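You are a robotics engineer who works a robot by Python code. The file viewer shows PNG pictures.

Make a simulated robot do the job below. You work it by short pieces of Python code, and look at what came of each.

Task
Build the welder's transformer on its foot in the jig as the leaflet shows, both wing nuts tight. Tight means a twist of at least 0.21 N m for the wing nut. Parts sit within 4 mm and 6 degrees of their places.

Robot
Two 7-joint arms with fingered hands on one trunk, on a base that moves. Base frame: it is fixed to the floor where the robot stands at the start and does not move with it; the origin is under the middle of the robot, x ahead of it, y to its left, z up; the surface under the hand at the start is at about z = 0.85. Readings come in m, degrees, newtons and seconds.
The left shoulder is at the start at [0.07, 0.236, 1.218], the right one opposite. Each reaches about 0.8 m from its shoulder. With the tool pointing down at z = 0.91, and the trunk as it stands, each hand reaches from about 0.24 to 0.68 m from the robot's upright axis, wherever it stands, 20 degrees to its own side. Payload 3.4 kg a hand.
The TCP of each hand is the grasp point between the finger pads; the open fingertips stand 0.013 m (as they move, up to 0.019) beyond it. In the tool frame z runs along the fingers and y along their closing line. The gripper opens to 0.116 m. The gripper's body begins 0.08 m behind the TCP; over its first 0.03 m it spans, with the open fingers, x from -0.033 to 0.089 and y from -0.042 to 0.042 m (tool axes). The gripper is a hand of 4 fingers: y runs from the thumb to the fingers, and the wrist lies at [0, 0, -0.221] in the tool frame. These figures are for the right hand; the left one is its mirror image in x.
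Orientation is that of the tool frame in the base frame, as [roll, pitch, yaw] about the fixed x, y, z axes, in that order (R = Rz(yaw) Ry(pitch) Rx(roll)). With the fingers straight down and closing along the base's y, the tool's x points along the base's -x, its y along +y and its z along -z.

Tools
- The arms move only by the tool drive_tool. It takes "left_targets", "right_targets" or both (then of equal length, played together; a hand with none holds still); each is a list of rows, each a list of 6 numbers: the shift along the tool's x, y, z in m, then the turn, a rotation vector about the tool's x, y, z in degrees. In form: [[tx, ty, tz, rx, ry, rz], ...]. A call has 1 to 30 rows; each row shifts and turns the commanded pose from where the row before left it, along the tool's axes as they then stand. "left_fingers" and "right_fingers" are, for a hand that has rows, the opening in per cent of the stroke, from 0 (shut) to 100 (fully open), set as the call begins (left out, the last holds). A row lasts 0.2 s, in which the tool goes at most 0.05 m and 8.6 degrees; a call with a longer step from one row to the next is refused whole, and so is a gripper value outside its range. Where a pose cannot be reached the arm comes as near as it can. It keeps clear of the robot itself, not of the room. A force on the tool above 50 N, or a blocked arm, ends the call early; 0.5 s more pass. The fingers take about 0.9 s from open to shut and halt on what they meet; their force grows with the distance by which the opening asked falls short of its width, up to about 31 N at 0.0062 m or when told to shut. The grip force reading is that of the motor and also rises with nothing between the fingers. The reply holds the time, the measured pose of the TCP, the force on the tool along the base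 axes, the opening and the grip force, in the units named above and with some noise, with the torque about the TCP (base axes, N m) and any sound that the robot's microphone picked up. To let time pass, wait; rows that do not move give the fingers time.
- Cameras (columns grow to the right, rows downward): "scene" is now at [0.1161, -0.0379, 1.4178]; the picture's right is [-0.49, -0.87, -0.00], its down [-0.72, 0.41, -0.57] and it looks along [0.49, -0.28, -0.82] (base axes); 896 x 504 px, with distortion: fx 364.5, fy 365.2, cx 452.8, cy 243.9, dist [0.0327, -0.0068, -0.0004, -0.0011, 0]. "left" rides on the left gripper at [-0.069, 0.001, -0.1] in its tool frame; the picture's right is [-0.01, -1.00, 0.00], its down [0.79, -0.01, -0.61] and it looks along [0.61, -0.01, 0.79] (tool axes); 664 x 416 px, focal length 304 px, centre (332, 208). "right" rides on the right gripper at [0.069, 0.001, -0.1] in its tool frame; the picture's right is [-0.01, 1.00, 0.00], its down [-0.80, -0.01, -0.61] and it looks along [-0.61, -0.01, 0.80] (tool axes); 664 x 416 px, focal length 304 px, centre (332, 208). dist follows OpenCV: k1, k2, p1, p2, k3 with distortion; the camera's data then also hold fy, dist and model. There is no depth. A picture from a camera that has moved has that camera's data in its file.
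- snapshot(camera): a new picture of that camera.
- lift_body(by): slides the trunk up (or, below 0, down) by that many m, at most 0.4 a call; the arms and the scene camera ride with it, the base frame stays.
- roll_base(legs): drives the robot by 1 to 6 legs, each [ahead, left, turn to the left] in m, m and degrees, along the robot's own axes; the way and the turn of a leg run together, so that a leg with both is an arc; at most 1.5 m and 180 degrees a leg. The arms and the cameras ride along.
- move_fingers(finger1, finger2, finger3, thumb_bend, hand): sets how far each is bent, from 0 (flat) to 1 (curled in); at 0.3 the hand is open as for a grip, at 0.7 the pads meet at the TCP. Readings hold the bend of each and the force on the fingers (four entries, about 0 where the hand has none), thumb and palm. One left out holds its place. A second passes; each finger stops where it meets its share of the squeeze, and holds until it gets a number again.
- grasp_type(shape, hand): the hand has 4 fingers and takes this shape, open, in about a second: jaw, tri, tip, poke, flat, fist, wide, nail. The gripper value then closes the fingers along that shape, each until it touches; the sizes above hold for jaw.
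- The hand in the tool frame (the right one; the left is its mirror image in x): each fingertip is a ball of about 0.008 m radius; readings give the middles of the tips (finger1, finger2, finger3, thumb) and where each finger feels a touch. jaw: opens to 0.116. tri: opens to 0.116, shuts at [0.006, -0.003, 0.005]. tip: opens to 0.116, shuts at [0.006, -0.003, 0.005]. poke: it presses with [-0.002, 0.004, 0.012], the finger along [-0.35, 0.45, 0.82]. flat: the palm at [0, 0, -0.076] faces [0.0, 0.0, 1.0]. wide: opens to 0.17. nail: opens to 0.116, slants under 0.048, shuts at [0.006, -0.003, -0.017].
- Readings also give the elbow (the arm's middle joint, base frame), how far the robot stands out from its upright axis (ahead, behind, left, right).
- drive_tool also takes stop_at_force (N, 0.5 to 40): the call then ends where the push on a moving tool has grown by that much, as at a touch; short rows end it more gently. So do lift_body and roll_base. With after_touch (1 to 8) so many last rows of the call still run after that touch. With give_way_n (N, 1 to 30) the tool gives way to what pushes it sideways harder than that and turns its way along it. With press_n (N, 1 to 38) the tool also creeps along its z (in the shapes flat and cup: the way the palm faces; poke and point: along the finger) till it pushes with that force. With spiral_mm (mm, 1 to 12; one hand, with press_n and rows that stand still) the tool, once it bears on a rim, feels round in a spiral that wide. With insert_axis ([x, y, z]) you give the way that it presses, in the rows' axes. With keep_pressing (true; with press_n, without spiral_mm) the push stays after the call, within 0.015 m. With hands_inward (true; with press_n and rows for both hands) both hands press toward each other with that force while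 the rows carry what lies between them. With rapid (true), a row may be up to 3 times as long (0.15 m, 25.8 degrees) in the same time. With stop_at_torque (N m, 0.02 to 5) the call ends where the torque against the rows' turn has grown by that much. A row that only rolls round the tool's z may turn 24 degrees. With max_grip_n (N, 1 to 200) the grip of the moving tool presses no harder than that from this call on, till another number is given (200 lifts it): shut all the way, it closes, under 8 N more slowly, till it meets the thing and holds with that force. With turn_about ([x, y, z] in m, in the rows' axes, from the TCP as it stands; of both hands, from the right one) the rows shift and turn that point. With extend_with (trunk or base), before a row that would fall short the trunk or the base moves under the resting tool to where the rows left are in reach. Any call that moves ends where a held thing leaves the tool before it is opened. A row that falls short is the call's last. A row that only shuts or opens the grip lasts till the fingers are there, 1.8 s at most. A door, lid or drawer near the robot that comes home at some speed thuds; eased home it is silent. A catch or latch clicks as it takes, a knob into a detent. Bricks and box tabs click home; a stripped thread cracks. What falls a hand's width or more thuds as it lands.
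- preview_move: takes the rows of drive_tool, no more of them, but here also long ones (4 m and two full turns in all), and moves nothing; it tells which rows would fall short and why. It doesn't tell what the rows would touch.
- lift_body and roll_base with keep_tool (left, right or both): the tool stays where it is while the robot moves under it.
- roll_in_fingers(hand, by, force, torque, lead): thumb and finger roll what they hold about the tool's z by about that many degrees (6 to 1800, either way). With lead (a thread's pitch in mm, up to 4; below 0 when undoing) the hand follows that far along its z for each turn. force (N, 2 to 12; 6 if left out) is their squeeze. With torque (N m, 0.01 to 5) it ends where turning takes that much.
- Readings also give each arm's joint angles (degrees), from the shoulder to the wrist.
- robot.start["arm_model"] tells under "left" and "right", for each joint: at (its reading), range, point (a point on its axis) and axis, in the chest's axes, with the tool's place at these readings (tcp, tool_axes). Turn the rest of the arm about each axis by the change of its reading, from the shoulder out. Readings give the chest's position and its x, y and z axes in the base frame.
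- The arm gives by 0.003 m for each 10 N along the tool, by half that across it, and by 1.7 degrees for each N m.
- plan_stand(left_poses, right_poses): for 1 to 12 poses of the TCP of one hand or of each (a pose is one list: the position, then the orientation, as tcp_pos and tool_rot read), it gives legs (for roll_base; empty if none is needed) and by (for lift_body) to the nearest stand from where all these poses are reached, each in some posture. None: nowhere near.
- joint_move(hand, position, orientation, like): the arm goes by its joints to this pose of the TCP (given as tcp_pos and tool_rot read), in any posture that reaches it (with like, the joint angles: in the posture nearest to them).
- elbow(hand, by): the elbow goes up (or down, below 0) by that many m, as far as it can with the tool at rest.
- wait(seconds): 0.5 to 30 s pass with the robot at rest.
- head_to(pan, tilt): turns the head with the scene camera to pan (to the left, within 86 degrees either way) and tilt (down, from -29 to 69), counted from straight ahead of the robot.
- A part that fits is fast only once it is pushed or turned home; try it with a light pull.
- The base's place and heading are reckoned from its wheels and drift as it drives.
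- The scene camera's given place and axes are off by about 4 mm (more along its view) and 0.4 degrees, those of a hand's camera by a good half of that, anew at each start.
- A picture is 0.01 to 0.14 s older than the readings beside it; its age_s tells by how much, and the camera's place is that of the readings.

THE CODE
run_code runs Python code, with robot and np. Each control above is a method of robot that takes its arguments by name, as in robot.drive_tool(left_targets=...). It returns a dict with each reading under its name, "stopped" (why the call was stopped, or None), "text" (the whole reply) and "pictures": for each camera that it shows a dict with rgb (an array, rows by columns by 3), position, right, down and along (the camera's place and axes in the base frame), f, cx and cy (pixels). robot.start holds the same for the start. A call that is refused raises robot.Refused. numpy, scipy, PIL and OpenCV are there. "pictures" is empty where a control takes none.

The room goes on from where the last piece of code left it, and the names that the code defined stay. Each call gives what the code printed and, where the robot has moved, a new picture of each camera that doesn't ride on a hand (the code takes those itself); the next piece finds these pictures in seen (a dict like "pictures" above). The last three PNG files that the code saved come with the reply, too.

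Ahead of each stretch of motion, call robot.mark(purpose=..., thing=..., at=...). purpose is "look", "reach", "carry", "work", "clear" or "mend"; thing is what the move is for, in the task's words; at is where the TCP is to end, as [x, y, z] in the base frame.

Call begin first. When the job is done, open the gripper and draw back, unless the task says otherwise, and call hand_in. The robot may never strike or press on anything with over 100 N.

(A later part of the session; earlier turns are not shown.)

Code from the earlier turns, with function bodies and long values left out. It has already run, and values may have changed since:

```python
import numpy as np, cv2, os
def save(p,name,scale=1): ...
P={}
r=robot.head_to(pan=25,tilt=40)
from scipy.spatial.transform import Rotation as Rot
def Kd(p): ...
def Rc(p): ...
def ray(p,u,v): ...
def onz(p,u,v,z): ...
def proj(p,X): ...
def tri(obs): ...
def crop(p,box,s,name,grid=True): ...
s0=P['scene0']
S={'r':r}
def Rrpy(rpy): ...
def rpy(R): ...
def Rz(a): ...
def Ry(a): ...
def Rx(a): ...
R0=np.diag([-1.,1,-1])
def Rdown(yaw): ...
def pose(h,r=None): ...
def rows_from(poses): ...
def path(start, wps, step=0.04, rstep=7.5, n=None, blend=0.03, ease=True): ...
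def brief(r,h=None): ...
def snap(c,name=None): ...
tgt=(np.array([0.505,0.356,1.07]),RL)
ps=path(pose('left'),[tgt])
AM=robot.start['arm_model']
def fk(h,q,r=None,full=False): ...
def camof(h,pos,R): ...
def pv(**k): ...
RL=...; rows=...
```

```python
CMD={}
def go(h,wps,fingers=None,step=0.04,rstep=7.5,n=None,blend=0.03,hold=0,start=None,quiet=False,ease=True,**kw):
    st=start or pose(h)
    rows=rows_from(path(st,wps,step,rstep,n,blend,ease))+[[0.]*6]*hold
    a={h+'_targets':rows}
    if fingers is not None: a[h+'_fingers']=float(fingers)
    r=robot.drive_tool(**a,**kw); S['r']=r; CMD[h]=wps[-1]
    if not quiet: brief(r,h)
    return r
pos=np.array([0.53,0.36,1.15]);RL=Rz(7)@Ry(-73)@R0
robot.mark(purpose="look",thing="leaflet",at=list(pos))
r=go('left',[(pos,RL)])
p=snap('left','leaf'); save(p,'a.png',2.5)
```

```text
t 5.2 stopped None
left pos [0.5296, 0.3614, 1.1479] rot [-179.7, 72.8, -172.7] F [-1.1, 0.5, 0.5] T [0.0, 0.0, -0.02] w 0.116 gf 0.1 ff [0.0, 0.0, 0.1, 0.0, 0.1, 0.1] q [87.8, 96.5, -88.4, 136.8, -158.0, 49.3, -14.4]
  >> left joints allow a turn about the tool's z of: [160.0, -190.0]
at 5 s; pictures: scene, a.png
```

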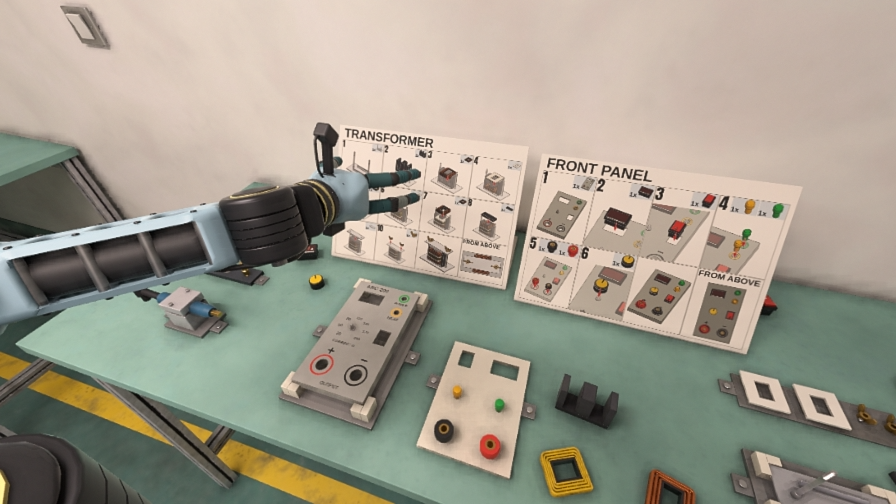

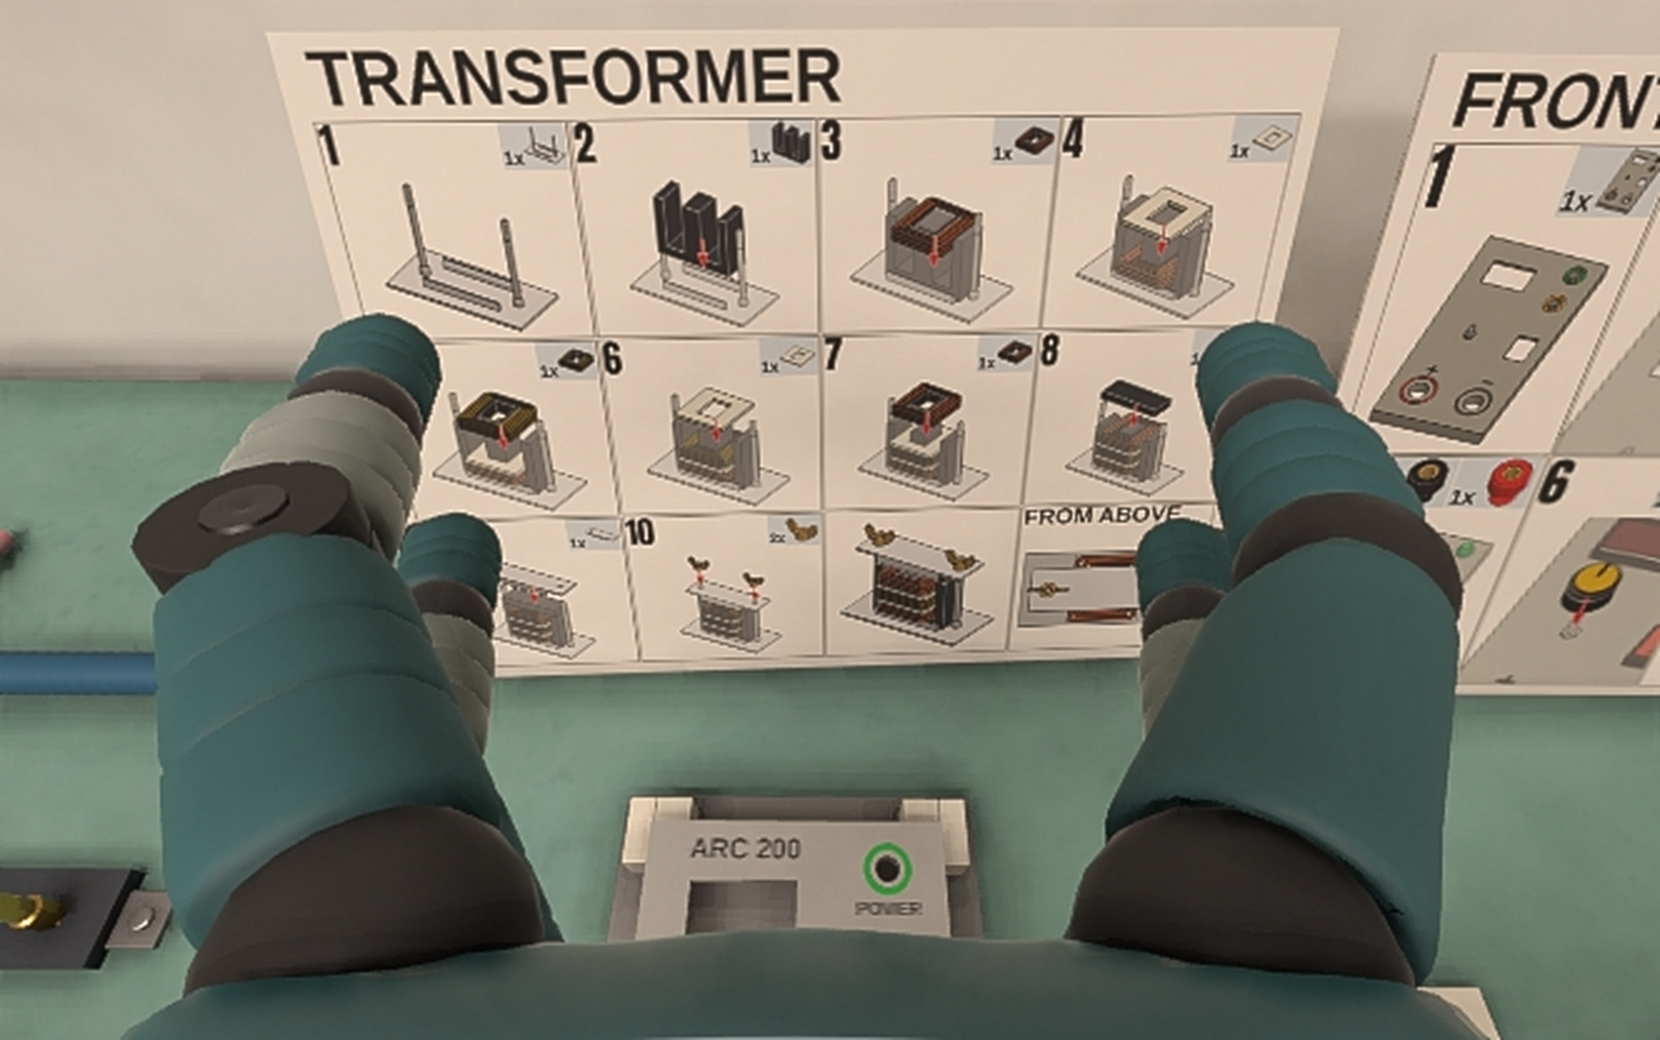

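```python
def avg(c,n=6,name=None):
    ps=[snap(c) for _ in range(n)]
    p=dict(ps[-1]); p['rgb']=np.mean([np.asarray(q['rgb'],float) for q in ps],0).round().astype(np.uint8)
    for k in ['position','right','down','along']: p[k]=np.mean([q[k] for q in ps],0)
    if name: P[name]=p
    return p
p=avg('left',5,'leaf')
crop(p,(120,40,330,140),8,'a.png',False)
crop(p,(320,40,530,140),8,'b.png',False)
crop(p,(165,130,490,275),5,'c.png',False)
```

```text
at 5 s; pictures: a.png, b.png, c.png
```

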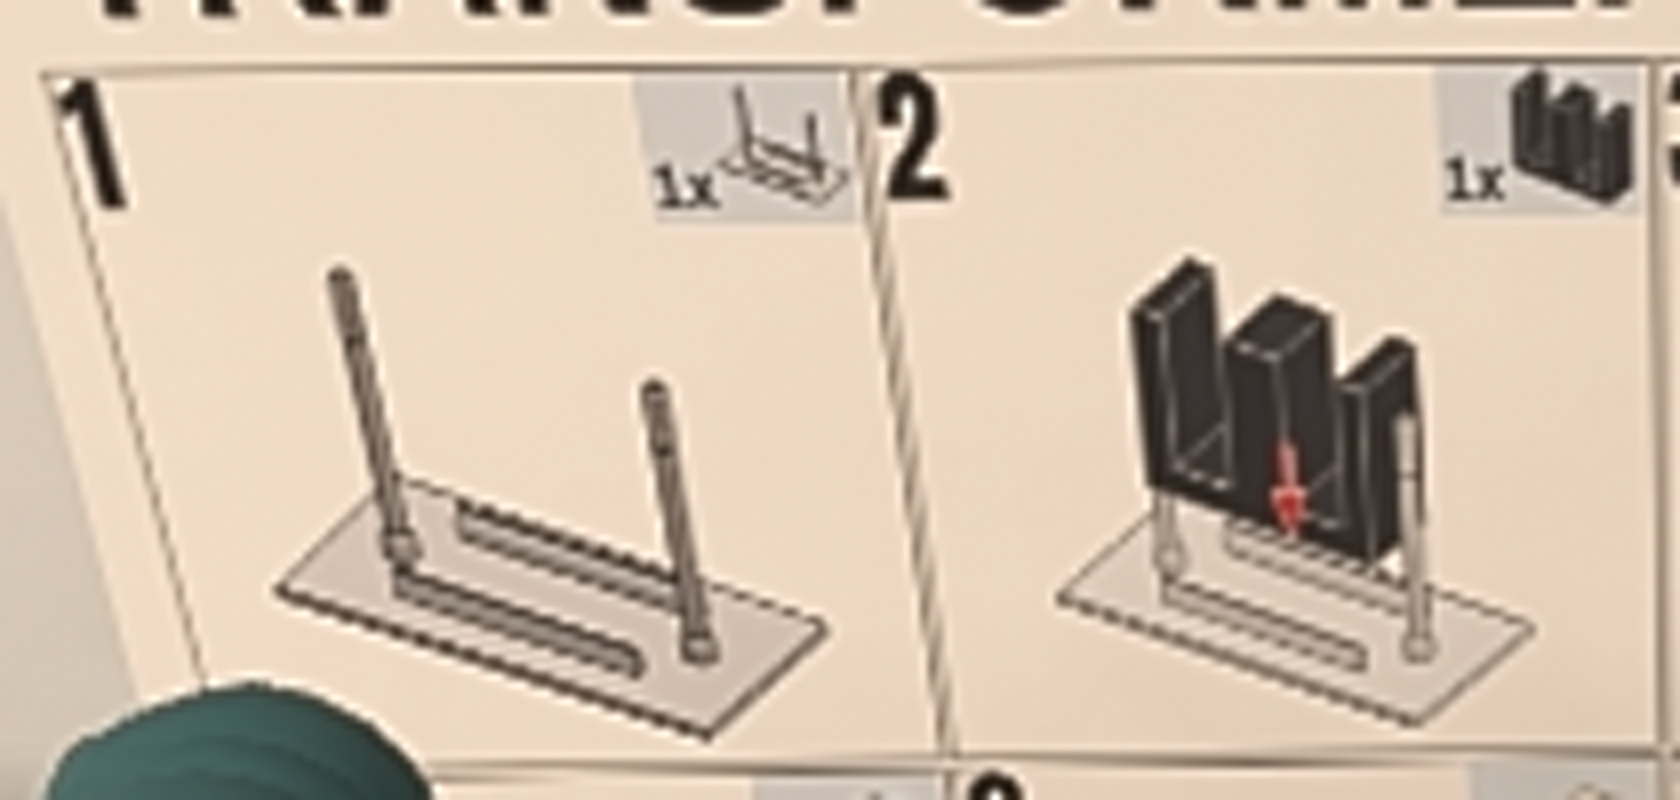

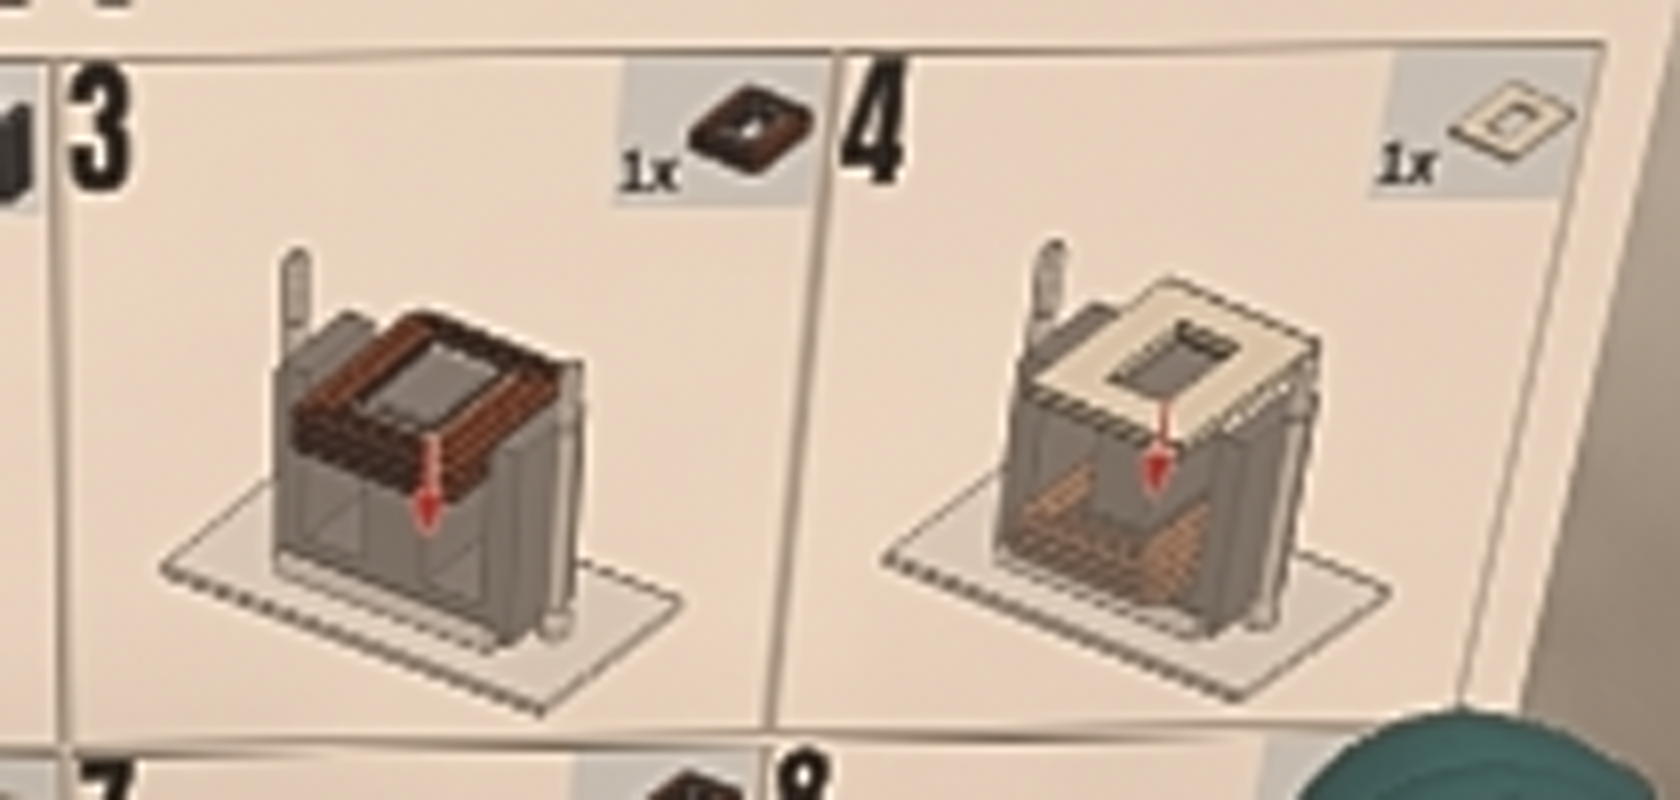

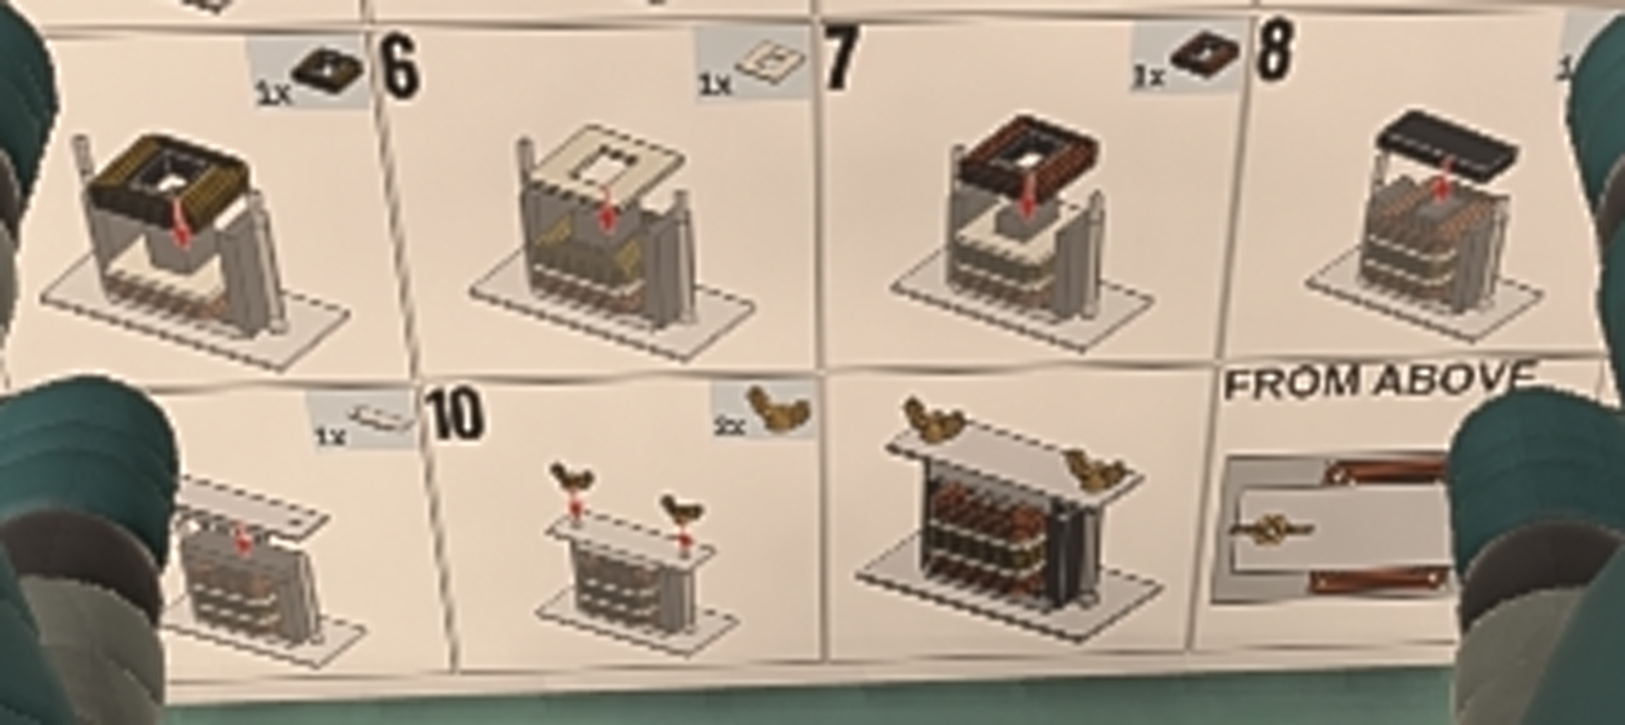

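```python
crop(P['left0'],(280,50,470,200),8,'a.png')
crop(P['left0'],(495,20,664,150),8,'b.png')
crop(P['right0'],(180,125,460,310),5,'c.png')
```

```text
at 5 s; pictures: a.png, b.png, c.png
```

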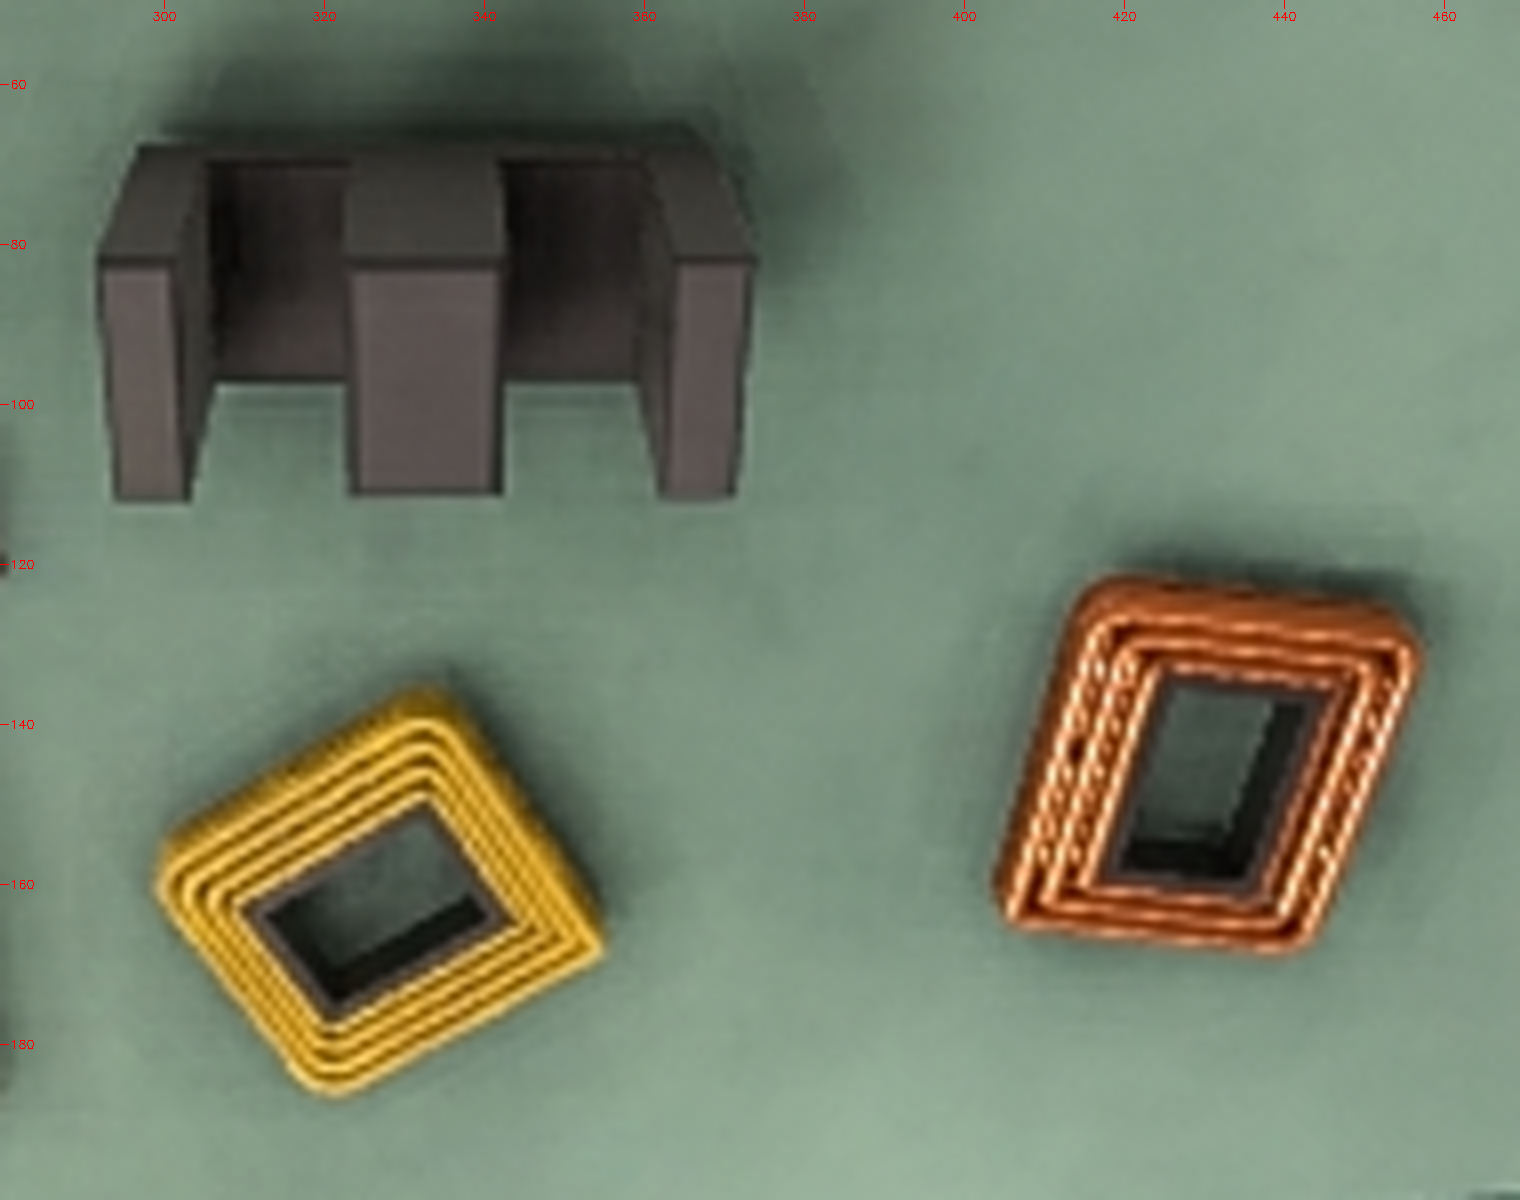

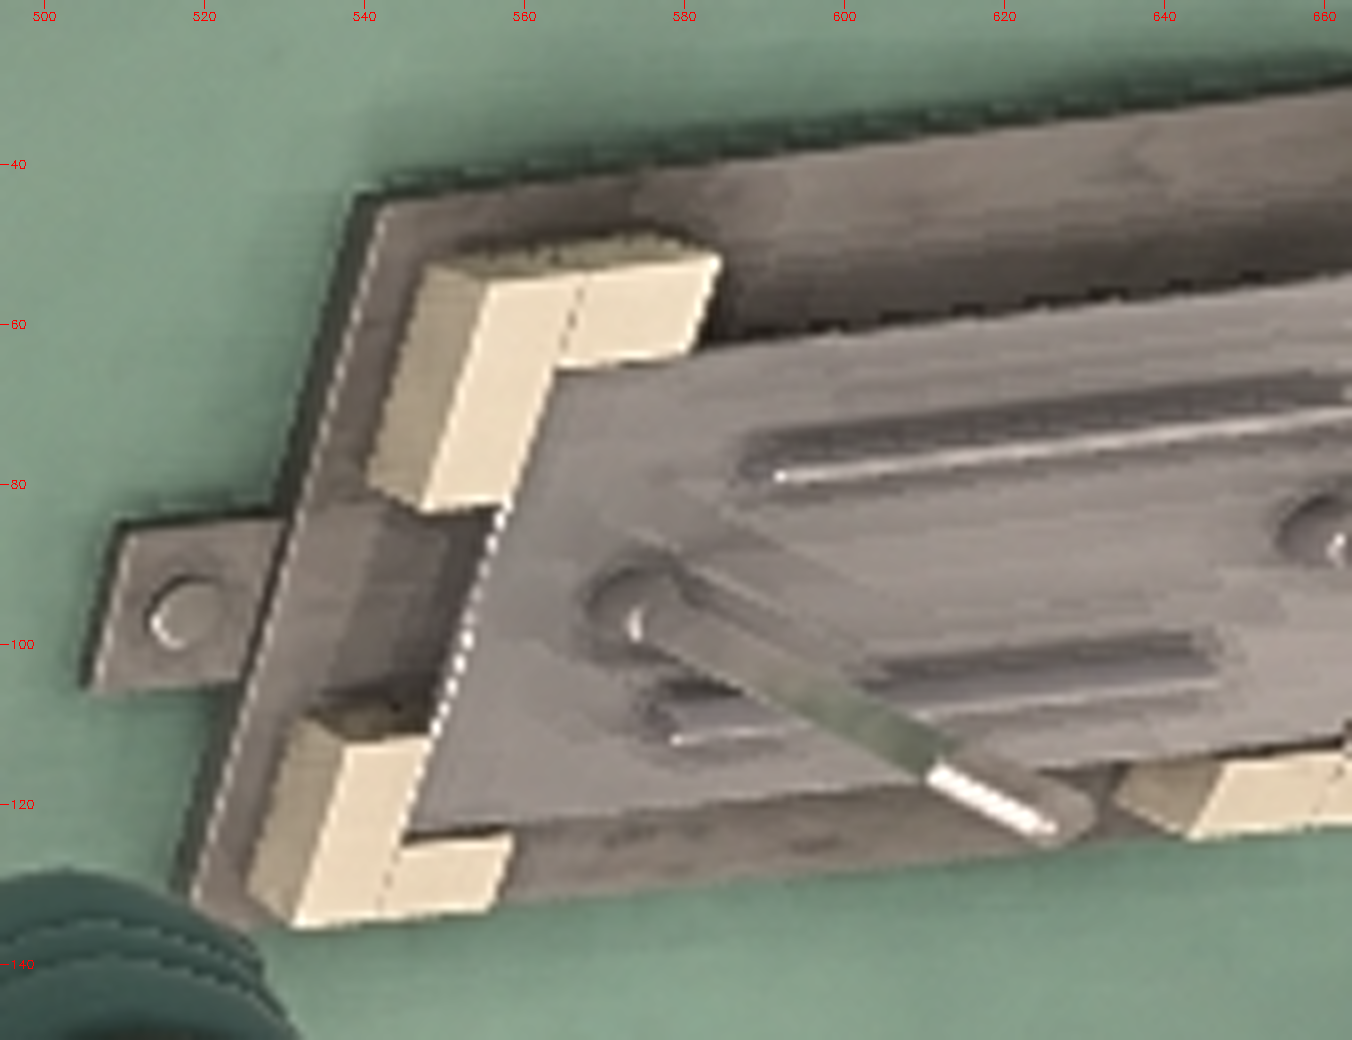

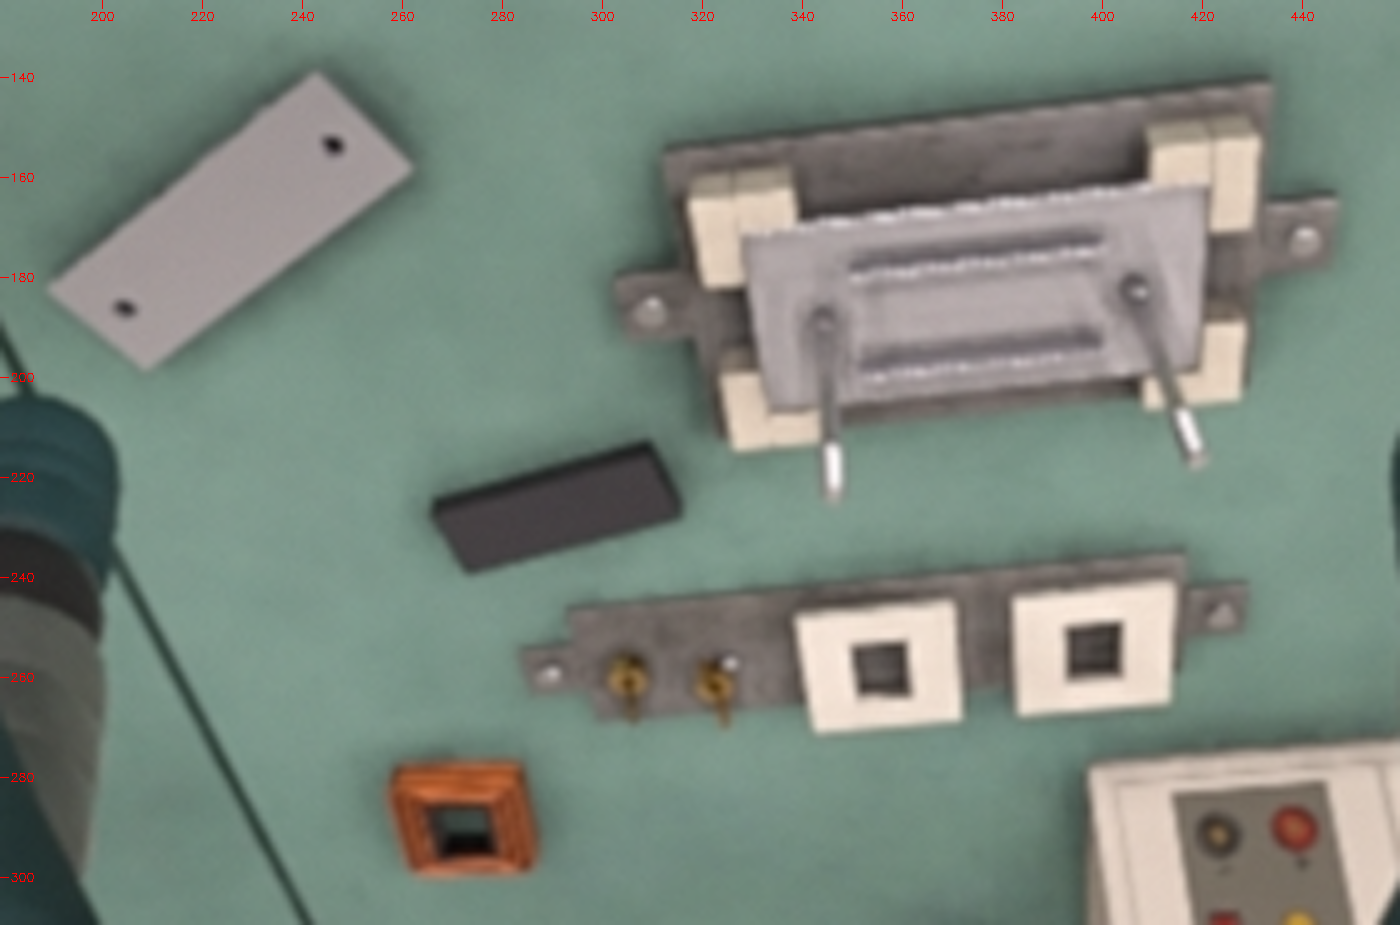

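```python
l0,r0=P['left0'],P['right0']
def C(p,u0,v0,s): return lambda x,y:(p,u0+x/s,v0+y/s)
La=C(l0,280,50,8);Lb=C(l0,495,20,8);Rc_=C(r0,180,125,5);Sb=C(s0,400,90,6);Sc=C(s0,300,240,7)
def T(name,*obs):
    X,e=tri(obs); print(name,X.round(4),[list(x) for x in e]); return X
print('E')
T('top far left',La(98,262),Sc(110,221));T('top near left',La(114,502),Sc(157,318))
T('top far right',La(756,260),Sc(435,77));T('top near right',La(736,496),Sc(477,165))
T('mid far l',La(348,262),Sc(237,171));T('mid far r',La(505,262),Sc(316,133))
T('mid near l',La(349,495),Sc(281,264));T('mid near r',La(503,495),Sc(360,226))
print('bottom',onz(*La(140,146),.85),onz(*La(697,140),.85),onz(*Sc(221,433),.85),onz(*Sc(525,285),.85))
print('yellow')
T('a',La(430,805),Sc(472,550));T('b',La(512,920),Sc(568,604));T('c',La(332,1022),Sc(474,747));T('d',La(243,910),Sc(377,692))
print('copper')
T('a',La(1160,675),Sc(868,266));T('b',La(1340,686),Sc(965,229));T('c',La(1257,900),Sc(1022,348));T('d',La(1095,885),Sc(920,390))
print('foot')
T('far left',Lb(555,370),Sb(387,746),Rc_(1200,371));T('near left',Lb(408,833),Sb(510,876),Rc_(1210,186))
T('near right',Sb(812,688),Rc_(745,238));T('far right',Sb(689,578),Rc_(768,410))
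T('stud L top',Lb(1070,820),Sb(510,615),Rc_(1197,461));T('stud R top',Sb(743,474),Rc_(834,495))
T('stud L base',Lb(635,612),Sb(494,779),Rc_(1136,290));T('stud R base',Sb(708,649),Rc_(825,320))
T('boltL',Lb(188,613),Sb(362,893),Rc_(1305,240));T('boltR',Sb(813,614),Rc_(652,311))
print('plate')
for a,b in [((1058,634),(413,168)),((1168,668),(317,70)),((1237,446),(48,289)),((1131,417),(147,371)),((1120,626),(333,146)),((1175,454),(125,308))]: T('p',Sb(*a),Rc_(*b))
print('I')
for a,b in [((661,478),(683,514)),((793,357),(468,574)),((855,392),(432,513))]: T('i',Sb(*a),Rc_(*b))
print('washers')
for a,b in [((126,486),(1171,702)),((250,420),(1017,716)),((350,513),(1012,597)),((225,585),(1176,581)),((299,398),(962,719)),((414,336),(815,733)),((516,424),(795,614)),((399,490),(957,599))]: T('w',Sb(*a),Rc_(*b))
T('n1',Sb(522,344),Rc_(715,686));T('n2',Sb(596,322),Rc_(628,681))
T('cop2',Sb(628,133),Rc_(463,831))
```

```text
E
top far left [0.4834 0.01   0.9084] [[np.float64(3.0), np.float64(0.1)], [np.float64(-1.8), np.float64(0.6)]]
top near left [0.454  0.0094 0.9083] [[np.float64(3.5), np.float64(0.0)], [np.float64(-2.3), np.float64(0.8)]]
top far right [ 0.4842 -0.0692  0.9071] [[np.float64(2.8), np.float64(-0.1)], [np.float64(-1.4), np.float64(0.8)]]
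top near right [ 0.4556 -0.0689  0.9082] [[np.float64(2.3), np.float64(-0.0)], [np.float64(-1.3), np.float64(0.8)]]
mid far l [ 0.4832 -0.0197  0.9064] [[np.float64(2.6), np.float64(0.0)], [np.float64(-1.5), np.float64(0.6)]]
mid far r [ 0.4835 -0.039   0.9069] [[np.float64(2.9), np.float64(-0.0)], [np.float64(-1.6), np.float64(0.8)]]
mid near l [ 0.4545 -0.0199  0.9063] [[np.float64(2.7), np.float64(-0.0)], [np.float64(-1.7), np.float64(0.7)]]
mid near r [ 0.4548 -0.0394  0.9065] [[np.float64(2.4), np.float64(-0.0)], [np.float64(-1.4), np.float64(0.7)]]
bottom [0.4832 0.0132 0.85  ] [ 0.4847 -0.0645  0.85  ] [0.4542 0.0073 0.85  ] [ 0.4557 -0.0722  0.85  ]
yellow
a [ 0.3892 -0.0313  0.8635] [[np.float64(2.2), np.float64(-0.0)], [np.float64(-1.6), np.float64(0.8)]]
b [ 0.3672 -0.0453  0.8611] [[np.float64(2.2), np.float64(-0.0)], [np.float64(-1.7), np.float64(0.9)]]
c [ 0.3471 -0.0148  0.8609] [[np.float64(1.8), np.float64(-0.0)], [np.float64(-1.5), np.float64(0.7)]]
d [ 0.3691 -0.0006  0.8619] [[np.float64(2.0), np.float64(-0.0)], [np.float64(-1.6), np.float64(0.7)]]
copper
a [ 0.4112 -0.1443  0.861 ] [[np.float64(2.8), np.float64(-0.0)], [np.float64(-1.5), np.float64(1.2)]]
b [ 0.4093 -0.1717  0.8601] [[np.float64(1.8), np.float64(-0.0)], [np.float64(-0.9), np.float64(0.8)]]
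c [ 0.3723 -0.1672  0.8614] [[np.float64(2.2), np.float64(0.0)], [np.float64(-1.2), np.float64(1.0)]]
d [ 0.3747 -0.1403  0.8612] [[np.float64(2.2), np.float64(0.0)], [np.float64(-1.3), np.float64(1.0)]]
foot
far left [ 0.4928 -0.2731  0.871 ] [[np.float64(4.3), np.float64(0.0)], [np.float64(-1.7), np.float64(0.9)], [np.float64(-0.3), np.float64(-0.9)]]
near left [ 0.4299 -0.2806  0.8713] [[np.float64(3.3), np.float64(0.0)], [np.float64(-1.5), np.float64(0.7)], [np.float64(-0.1), np.float64(-1.1)]]
near right [ 0.4441 -0.4083  0.8744] [[np.float64(-0.2), np.float64(-0.4)], [np.float64(0.0), np.float64(-0.6)]]
far right [ 0.5046 -0.4022  0.8738] [[np.float64(-0.2), np.float64(-0.5)], [np.float64(0.1), np.float64(-0.6)]]
stud L top [ 0.4633 -0.2963  0.9494] [[np.float64(3.5), np.float64(-0.1)], [np.float64(-0.9), np.float64(0.3)], [np.float64(0.1), np.float64(-1.3)]]
stud R top [ 0.4724 -0.3861  0.954 ] [[np.float64(0.1), np.float64(0.3)], [np.float64(-0.0), np.float64(0.4)]]
stud L base [ 0.4628 -0.2963  0.8731] [[np.float64(3.3), np.float64(-0.3)], [np.float64(-1.0), np.float64(0.7)], [np.float64(0.1), np.float64(-0.8)]]
stud R base [ 0.4705 -0.3857  0.8785] [[np.float64(0.1), np.float64(0.2)], [np.float64(0.0), np.float64(0.3)]]
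boltL [ 0.4566 -0.2444  0.8559] [[np.float64(2.4), np.float64(-0.1)], [np.float64(-1.1), np.float64(0.3)], [np.float64(0.0), np.float64(-1.0)]]
boltR [ 0.4772 -0.4367  0.8621] [[np.float64(-0.0), np.float64(-0.0)], [np.float64(0.0), np.float64(-0.0)]]
plate
p [ 0.4271 -0.5001  0.8654] [[np.float64(-0.0), np.float64(-0.0)], [np.float64(0.0), np.float64(-0.0)]]
p [ 0.3972 -0.521   0.8662] [[np.float64(-0.1), np.float64(-0.1)], [np.float64(-0.0), np.float64(-0.2)]]
p [ 0.4632 -0.6108  0.8689] [[np.float64(-0.1), np.float64(-0.1)], [np.float64(0.0), np.float64(-0.2)]]
p [ 0.4949 -0.591   0.8662] [[np.float64(-0.0), np.float64(-0.0)], [np.float64(0.0), np.float64(-0.1)]]
p [ 0.4203 -0.5213  0.8645] [[np.float64(-0.1), np.float64(-0.1)], [np.float64(-0.0), np.float64(-0.2)]]
p [ 0.4724 -0.5918  0.8659] [[np.float64(0.0), np.float64(0.1)], [np.float64(0.0), np.float64(0.1)]]
I
i [ 0.5591 -0.4307  0.8598] [[np.float64(-0.1), np.float64(-0.2)], [np.float64(0.0), np.float64(-0.3)]]
i [ 0.581  -0.5042  0.866 ] [[np.float64(0.0), np.float64(0.2)], [np.float64(-0.0), np.float64(0.2)]]
i [ 0.5544 -0.5127  0.8656] [[np.float64(0.1), np.float64(0.3)], [np.float64(-0.0), np.float64(0.5)]]
washers
w [ 0.6416 -0.2578  0.8694] [[np.float64(-0.1), np.float64(-0.3)], [np.float64(0.1), np.float64(-0.4)]]
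w [ 0.6501 -0.3122  0.8683] [[np.float64(-0.0), np.float64(-0.2)], [np.float64(0.1), np.float64(-0.3)]]
w [ 0.5904 -0.3197  0.8689] [[np.float64(0.0), np.float64(0.1)], [np.float64(0.0), np.float64(0.1)]]
w [ 0.5819 -0.2655  0.8697] [[np.float64(-0.0), np.float64(-0.2)], [np.float64(0.0), np.float64(-0.2)]]
w [ 0.6499 -0.3325  0.8698] [[np.float64(-0.0), np.float64(-0.2)], [np.float64(0.0), np.float64(-0.3)]]
w [ 0.6574 -0.3858  0.8699] [[np.float64(-0.0), np.float64(-0.1)], [np.float64(0.0), np.float64(-0.1)]]
w [ 0.5984 -0.3935  0.8692] [[np.float64(0.1), np.float64(0.4)], [np.float64(-0.0), np.float64(0.5)]]
w [ 0.5891 -0.3388  0.8715] [[np.float64(0.1), np.float64(0.2)], [np.float64(-0.0), np.float64(0.3)]]
n1 [ 0.6388 -0.4221  0.8641] [[np.float64(0.0), np.float64(0.1)], [np.float64(-0.0), np.float64(0.1)]]
n2 [ 0.6361 -0.4535  0.8636] [[np.float64(0.0), np.float64(0.0)], [np.float64(0.0), np.float64(0.0)]]
cop2 [ 0.7189 -0.5236  0.8674] [[np.float64(0.0), np.float64(0.6)], [np.float64(-0.2), np.float64(0.7)]]
at 5 s; pictures: none, as the robot has not moved
```

```python
G=dict(E=([.469,-.045,.895],91),c1=([.392,-.156,.862],84),y=([.368,-.023,.862],33),w1=([.616,-.289,.87],98),w2=([.624,-.363,.87],98),c2=([.72,-.524,.862],95),I=([.557,-.472,.862],106),pl=([.446,-.556,.862],126),n=([.637,-.454,.87],96),jig=([.467,-.341,.89],96),jigup=([.467,-.341,1.0],96),c2up=([.70,-.51,.93],95))
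ps=[list(map(float,list(p)+list(rpy(Rdown(y))))) for p,y in G.values()]
print(robot.plan_stand(right_poses=ps)['text'])
print('leg foot',onz(s0,546,337,0),onz(s0,553,335,0),onz(s0,696,219,0))
print('edge',onz(s0,246,500,.85),onz(s0,657,193,.85),onz(s0,450,338,.85))
crop(s0,(480,180,720,360),5,'a.png')
crop(l0,(200,190,470,390),5,'b.png')
```

```text
legs: [[0.15, -0.15, 0.0]]
by: -0.1
leg foot [ 0.3887 -0.621   0.    ] [ 0.3816 -0.6506  0.    ] [ 0.5074 -1.6278  0.    ]
edge [0.2449 0.1876 0.85  ] [ 0.359  -0.6617  0.85  ] [ 0.2996 -0.1365  0.85  ]
at 5 s; pictures: scene, a.png, b.png
```

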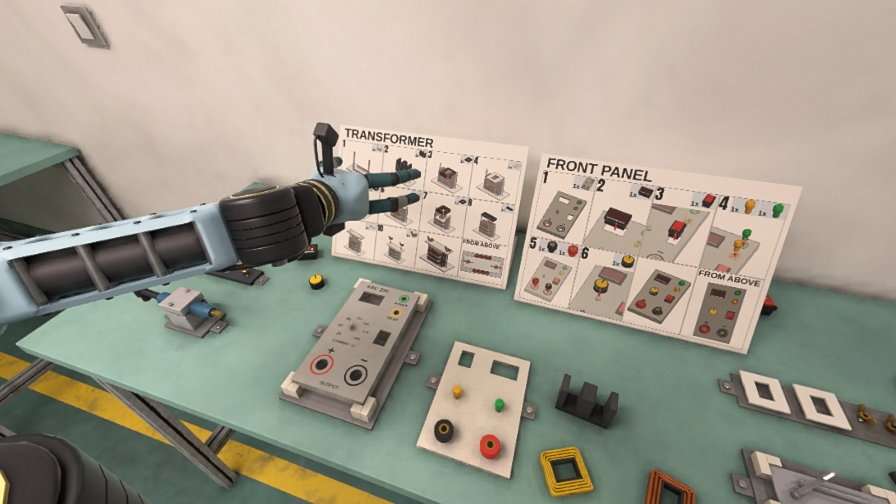

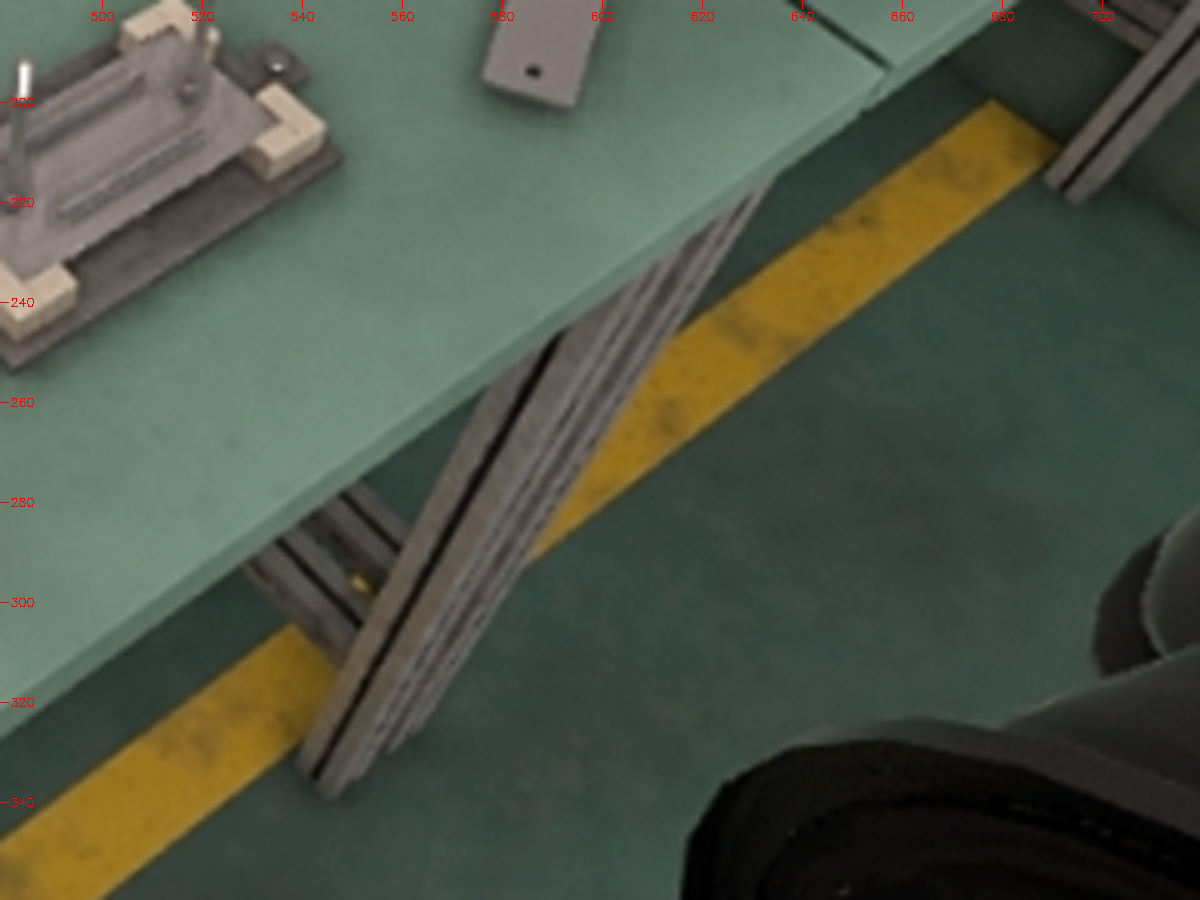

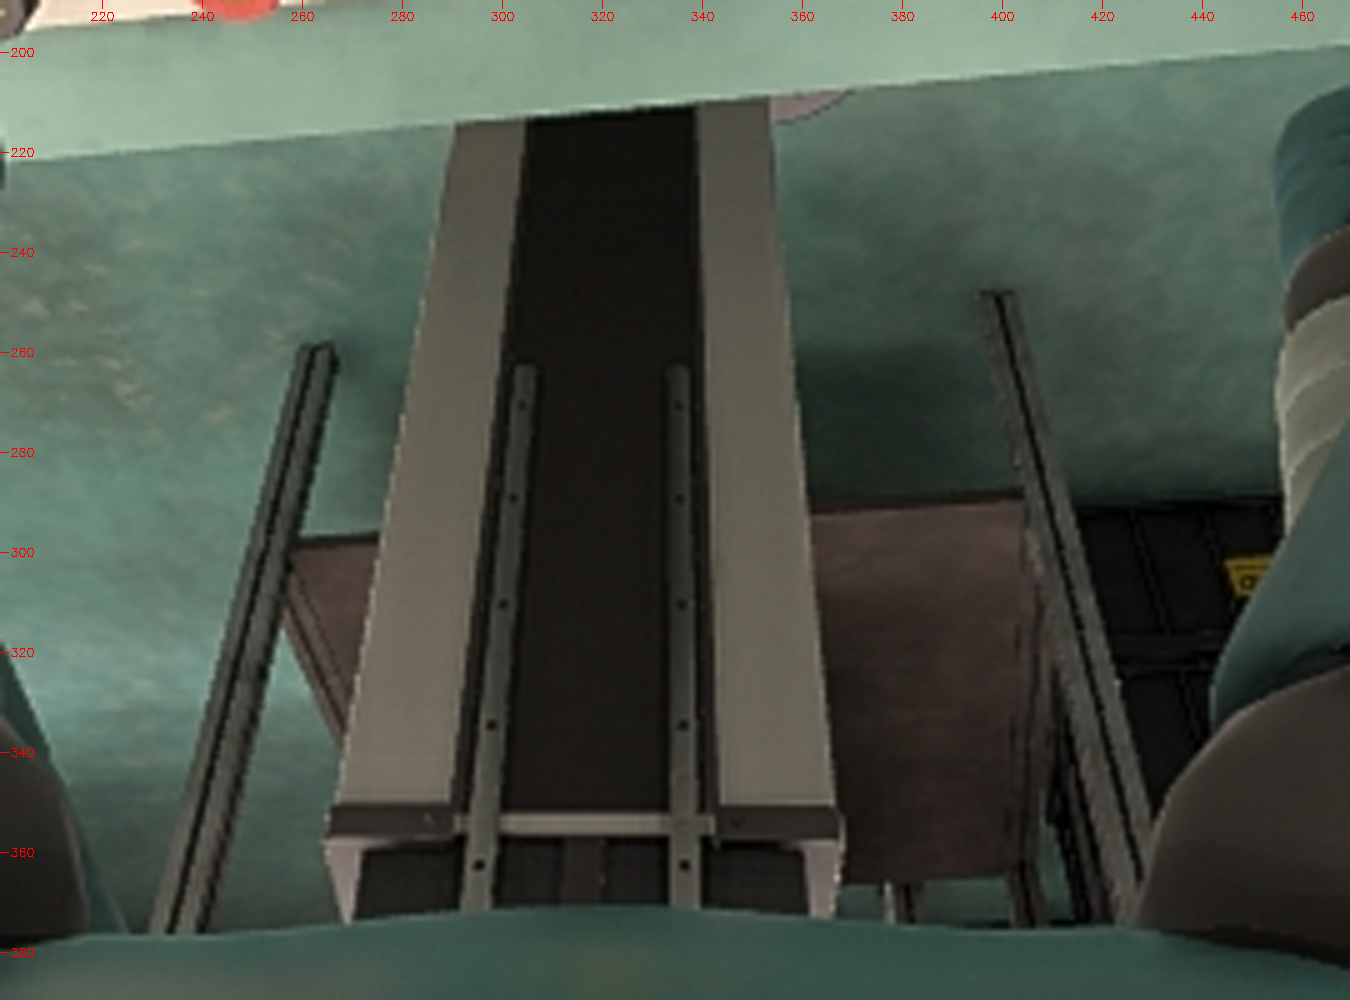

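```python
from scipy.optimize import least_squares
def fake(bx,by,hd,dz):
    return {'chest position':np.array([bx,by,1.2187+dz]),'chest axes':Rz(hd).T}
def ik(h,p,R,q0,r=None,wm=0.002):
    rg=np.array(AM[h]['range']);mid=rg.mean(1);hw=(rg[:,1]-rg[:,0])/2
    def f(q):
        pp,RR=fk(h,q,r)
        return np.r_[(pp-p)*10,Rot.from_matrix(RR@R.T).as_rotvec(),wm*((q-mid)/hw)**3*5]
    s=least_squares(f,np.clip(q0,rg[:,0]+1,rg[:,1]-1),bounds=(rg[:,0],rg[:,1]),max_nfev=60)
    pp,RR,pts=fk(h,s.x,r,True)
    return s.x,np.linalg.norm(pp-p),pts[3]
q0=np.array([60,50,-60,80,-70,90,0.])
for st in [(0.15,-0.15,0,-0.1),(0.14,-0.2,5,-0.05),(0.13,-0.2,10,-0.03),(0.12,-0.3,7,0.0)]:
    print(st)
    for k,(p,y) in G.items():
        q,e,el=ik('right',np.array(p),Rdown(y),q0,fake(*st))
        print('  ',k,q.round(),round(e,4),el.round(2))
```

```text
(0.15, -0.15, 0, -0.1)
   E [ 102.   -2. -100.   98.  -79.   78.   97.] 0.0 [ 0.48 -0.34  1.17]
   c1 [ 101.   16. -105.  132.  -89.   74.  120.] 0.0 [ 0.48 -0.44  1.17]
   y [  73.  -10.  -88.  106. -105.   99.  172.] 0.0 [ 0.47 -0.31  1.04]
   w1 [  95.   40. -101.  101.  -88.   82.   53.] 0.0 [ 0.44 -0.54  1.13]
   w2 [ 93.  51. -98. 102. -89.  84.  43.] 0.0 [ 0.41 -0.58  1.13]
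   c2 [ 89.  48. -95.  63. -88.  84.   9.] 0.0 [ 0.42 -0.57  1.11]
   I [ 79.  77. -85. 117. -94.  86.  24.] 0.0 [ 0.31 -0.64  1.11]
   pl [ 34. 114. -52. 132. -84.  66. -12.] 0.0 [ 0.18 -0.64  1.21]
   n [ 90.  61. -95.  97. -90.  85.  30.] 0.0 [ 0.38 -0.61  1.12]
   jig [ 94.  66. -96. 140. -91.  87.  67.] 0.0 [ 0.35 -0.62  1.13]
   jigup [118.  64. -96. 135. -68.  95.  65.] 0.0 [ 0.35 -0.62  1.18]
   c2up [100.  53. -99.  72. -84.  90.  14.] 0.0 [ 0.4  -0.58  1.15]
(0.14, -0.2, 5, -0.05)
   E [  91.   -7. -100.   88.  -88.   80.   98.] 0.0 [ 0.49 -0.34  1.17]
   c1 [  89.   11. -106.  123.  -99.   77.  123.] 0.0 [ 0.5  -0.43  1.16]
   y [  76.  -14.  -97.   94. -104.   88.  171.] 0.0 [ 0.47 -0.31  1.1 ]
   w1 [  87.   38. -100.   99.  -94.   79.   59.] 0.0 [ 0.47 -0.55  1.15]
   w2 [ 84.  50. -97. 102. -96.  80.  50.] 0.0 [ 0.44 -0.6   1.15]
   c2 [ 81.  52. -92.  69. -92.  80.  17.] 0.0 [ 0.43 -0.61  1.14]
   I [  68.   76.  -82.  119. -101.   81.   33.] 0.0 [ 0.34 -0.68  1.14]
   pl [ 26. 112. -55. 137. -95.  57.   2.] 0.0 [ 0.23 -0.69  1.25]
   n [ 81.  61. -92.  99. -96.  81.  38.] 0.0 [ 0.4  -0.64  1.14]
   jig [  85.   60.  -98.  138. -101.   84.   77.] 0.0 [ 0.4  -0.64  1.15]
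   jigup [110.  61. -98. 138. -76.  89.  76.] 0.0 [ 0.4  -0.64  1.22]
   c2up [ 92.  57. -96.  80. -88.  86.  23.] 0.0 [ 0.42 -0.63  1.17]
(0.13, -0.2, 10, -0.03)
   E [  89.   -0. -102.   91.  -91.   78.  101.] 0.0 [ 0.5  -0.34  1.18]
   c1 [  84.   18. -107.  124. -105.   78.  125.] 0.0 [ 0.51 -0.43  1.15]
   y [  70.   -8.  -96.   96. -110.   89.  172.] 0.0 [ 0.47 -0.31  1.1 ]
   w1 [ 82.  45. -98. 101. -98.  78.  59.] 0.0 [ 0.48 -0.55  1.16]
   w2 [ 79.  57. -93. 103. -99.  79.  50.] 0.0 [ 0.44 -0.6   1.15]
   c2 [ 76.  59. -88.  70. -93.  78.  17.] 0.0 [ 0.43 -0.61  1.15]
   I [  53.   82.  -72.  120. -103.   77.   32.] 0.0 [ 0.34 -0.67  1.16]
   pl [ 29. 116. -65. 136. -98.  51.   3.] 0.0 [ 0.25 -0.68  1.28]
   n [ 73.  68. -87. 101. -98.  79.  37.] 0.0 [ 0.4  -0.64  1.15]
   jig [  75.   68.  -93.  140. -107.   84.   77.] 0.0 [ 0.4  -0.64  1.15]
   jigup [103.  69. -95. 142. -82.  90.  77.] 0.0 [ 0.4  -0.64  1.21]
   c2up [ 86.  64. -92.  82. -91.  85.  23.] 0.0 [ 0.42 -0.62  1.18]
(0.12, -0.3, 7, 0.0)
   E [  71.  -23.  -90.   57. -109.   83.   86.] 0.0032 [ 0.43 -0.36  1.14]
   c1 [  75.   -4. -103.   96. -106.   80.  116.] 0.0 [ 0.47 -0.44  1.14]
   y [  57.  -23.  -90.   70. -124.   83.  157.] 0.0071 [ 0.4  -0.37  1.09]
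   w1 [  80.   19. -100.   79.  -97.   76.   61.] 0.0 [ 0.48 -0.55  1.17]
   w2 [ 79.  32. -98.  87. -98.  76.  56.] 0.0 [ 0.47 -0.61  1.17]
   c2 [ 76.  40. -92.  63. -95.  75.  26.] 0.0 [ 0.45 -0.65  1.16]
   I [  70.   58.  -92.  112. -107.   77.   47.] 0.0 [ 0.4  -0.72  1.16]
   pl [  29.   86.  -60.  136. -115.   72.   24.] 0.0 [ 0.28 -0.79  1.19]
   n [  77.   46.  -95.   91. -100.   76.   48.] 0.0 [ 0.44 -0.67  1.17]
   jig [  82.   37. -104.  122. -105.   78.   89.] 0.0 [ 0.46 -0.64  1.18]
   jigup [ 104.   38. -102.  127.  -84.   80.   88.] 0.0 [ 0.46 -0.64  1.27]
   c2up [ 85.  45. -96.  76. -91.  81.  33.] 0.0 [ 0.45 -0.67  1.2 ]
at 5 s; pictures: none, as the robot has not moved
```

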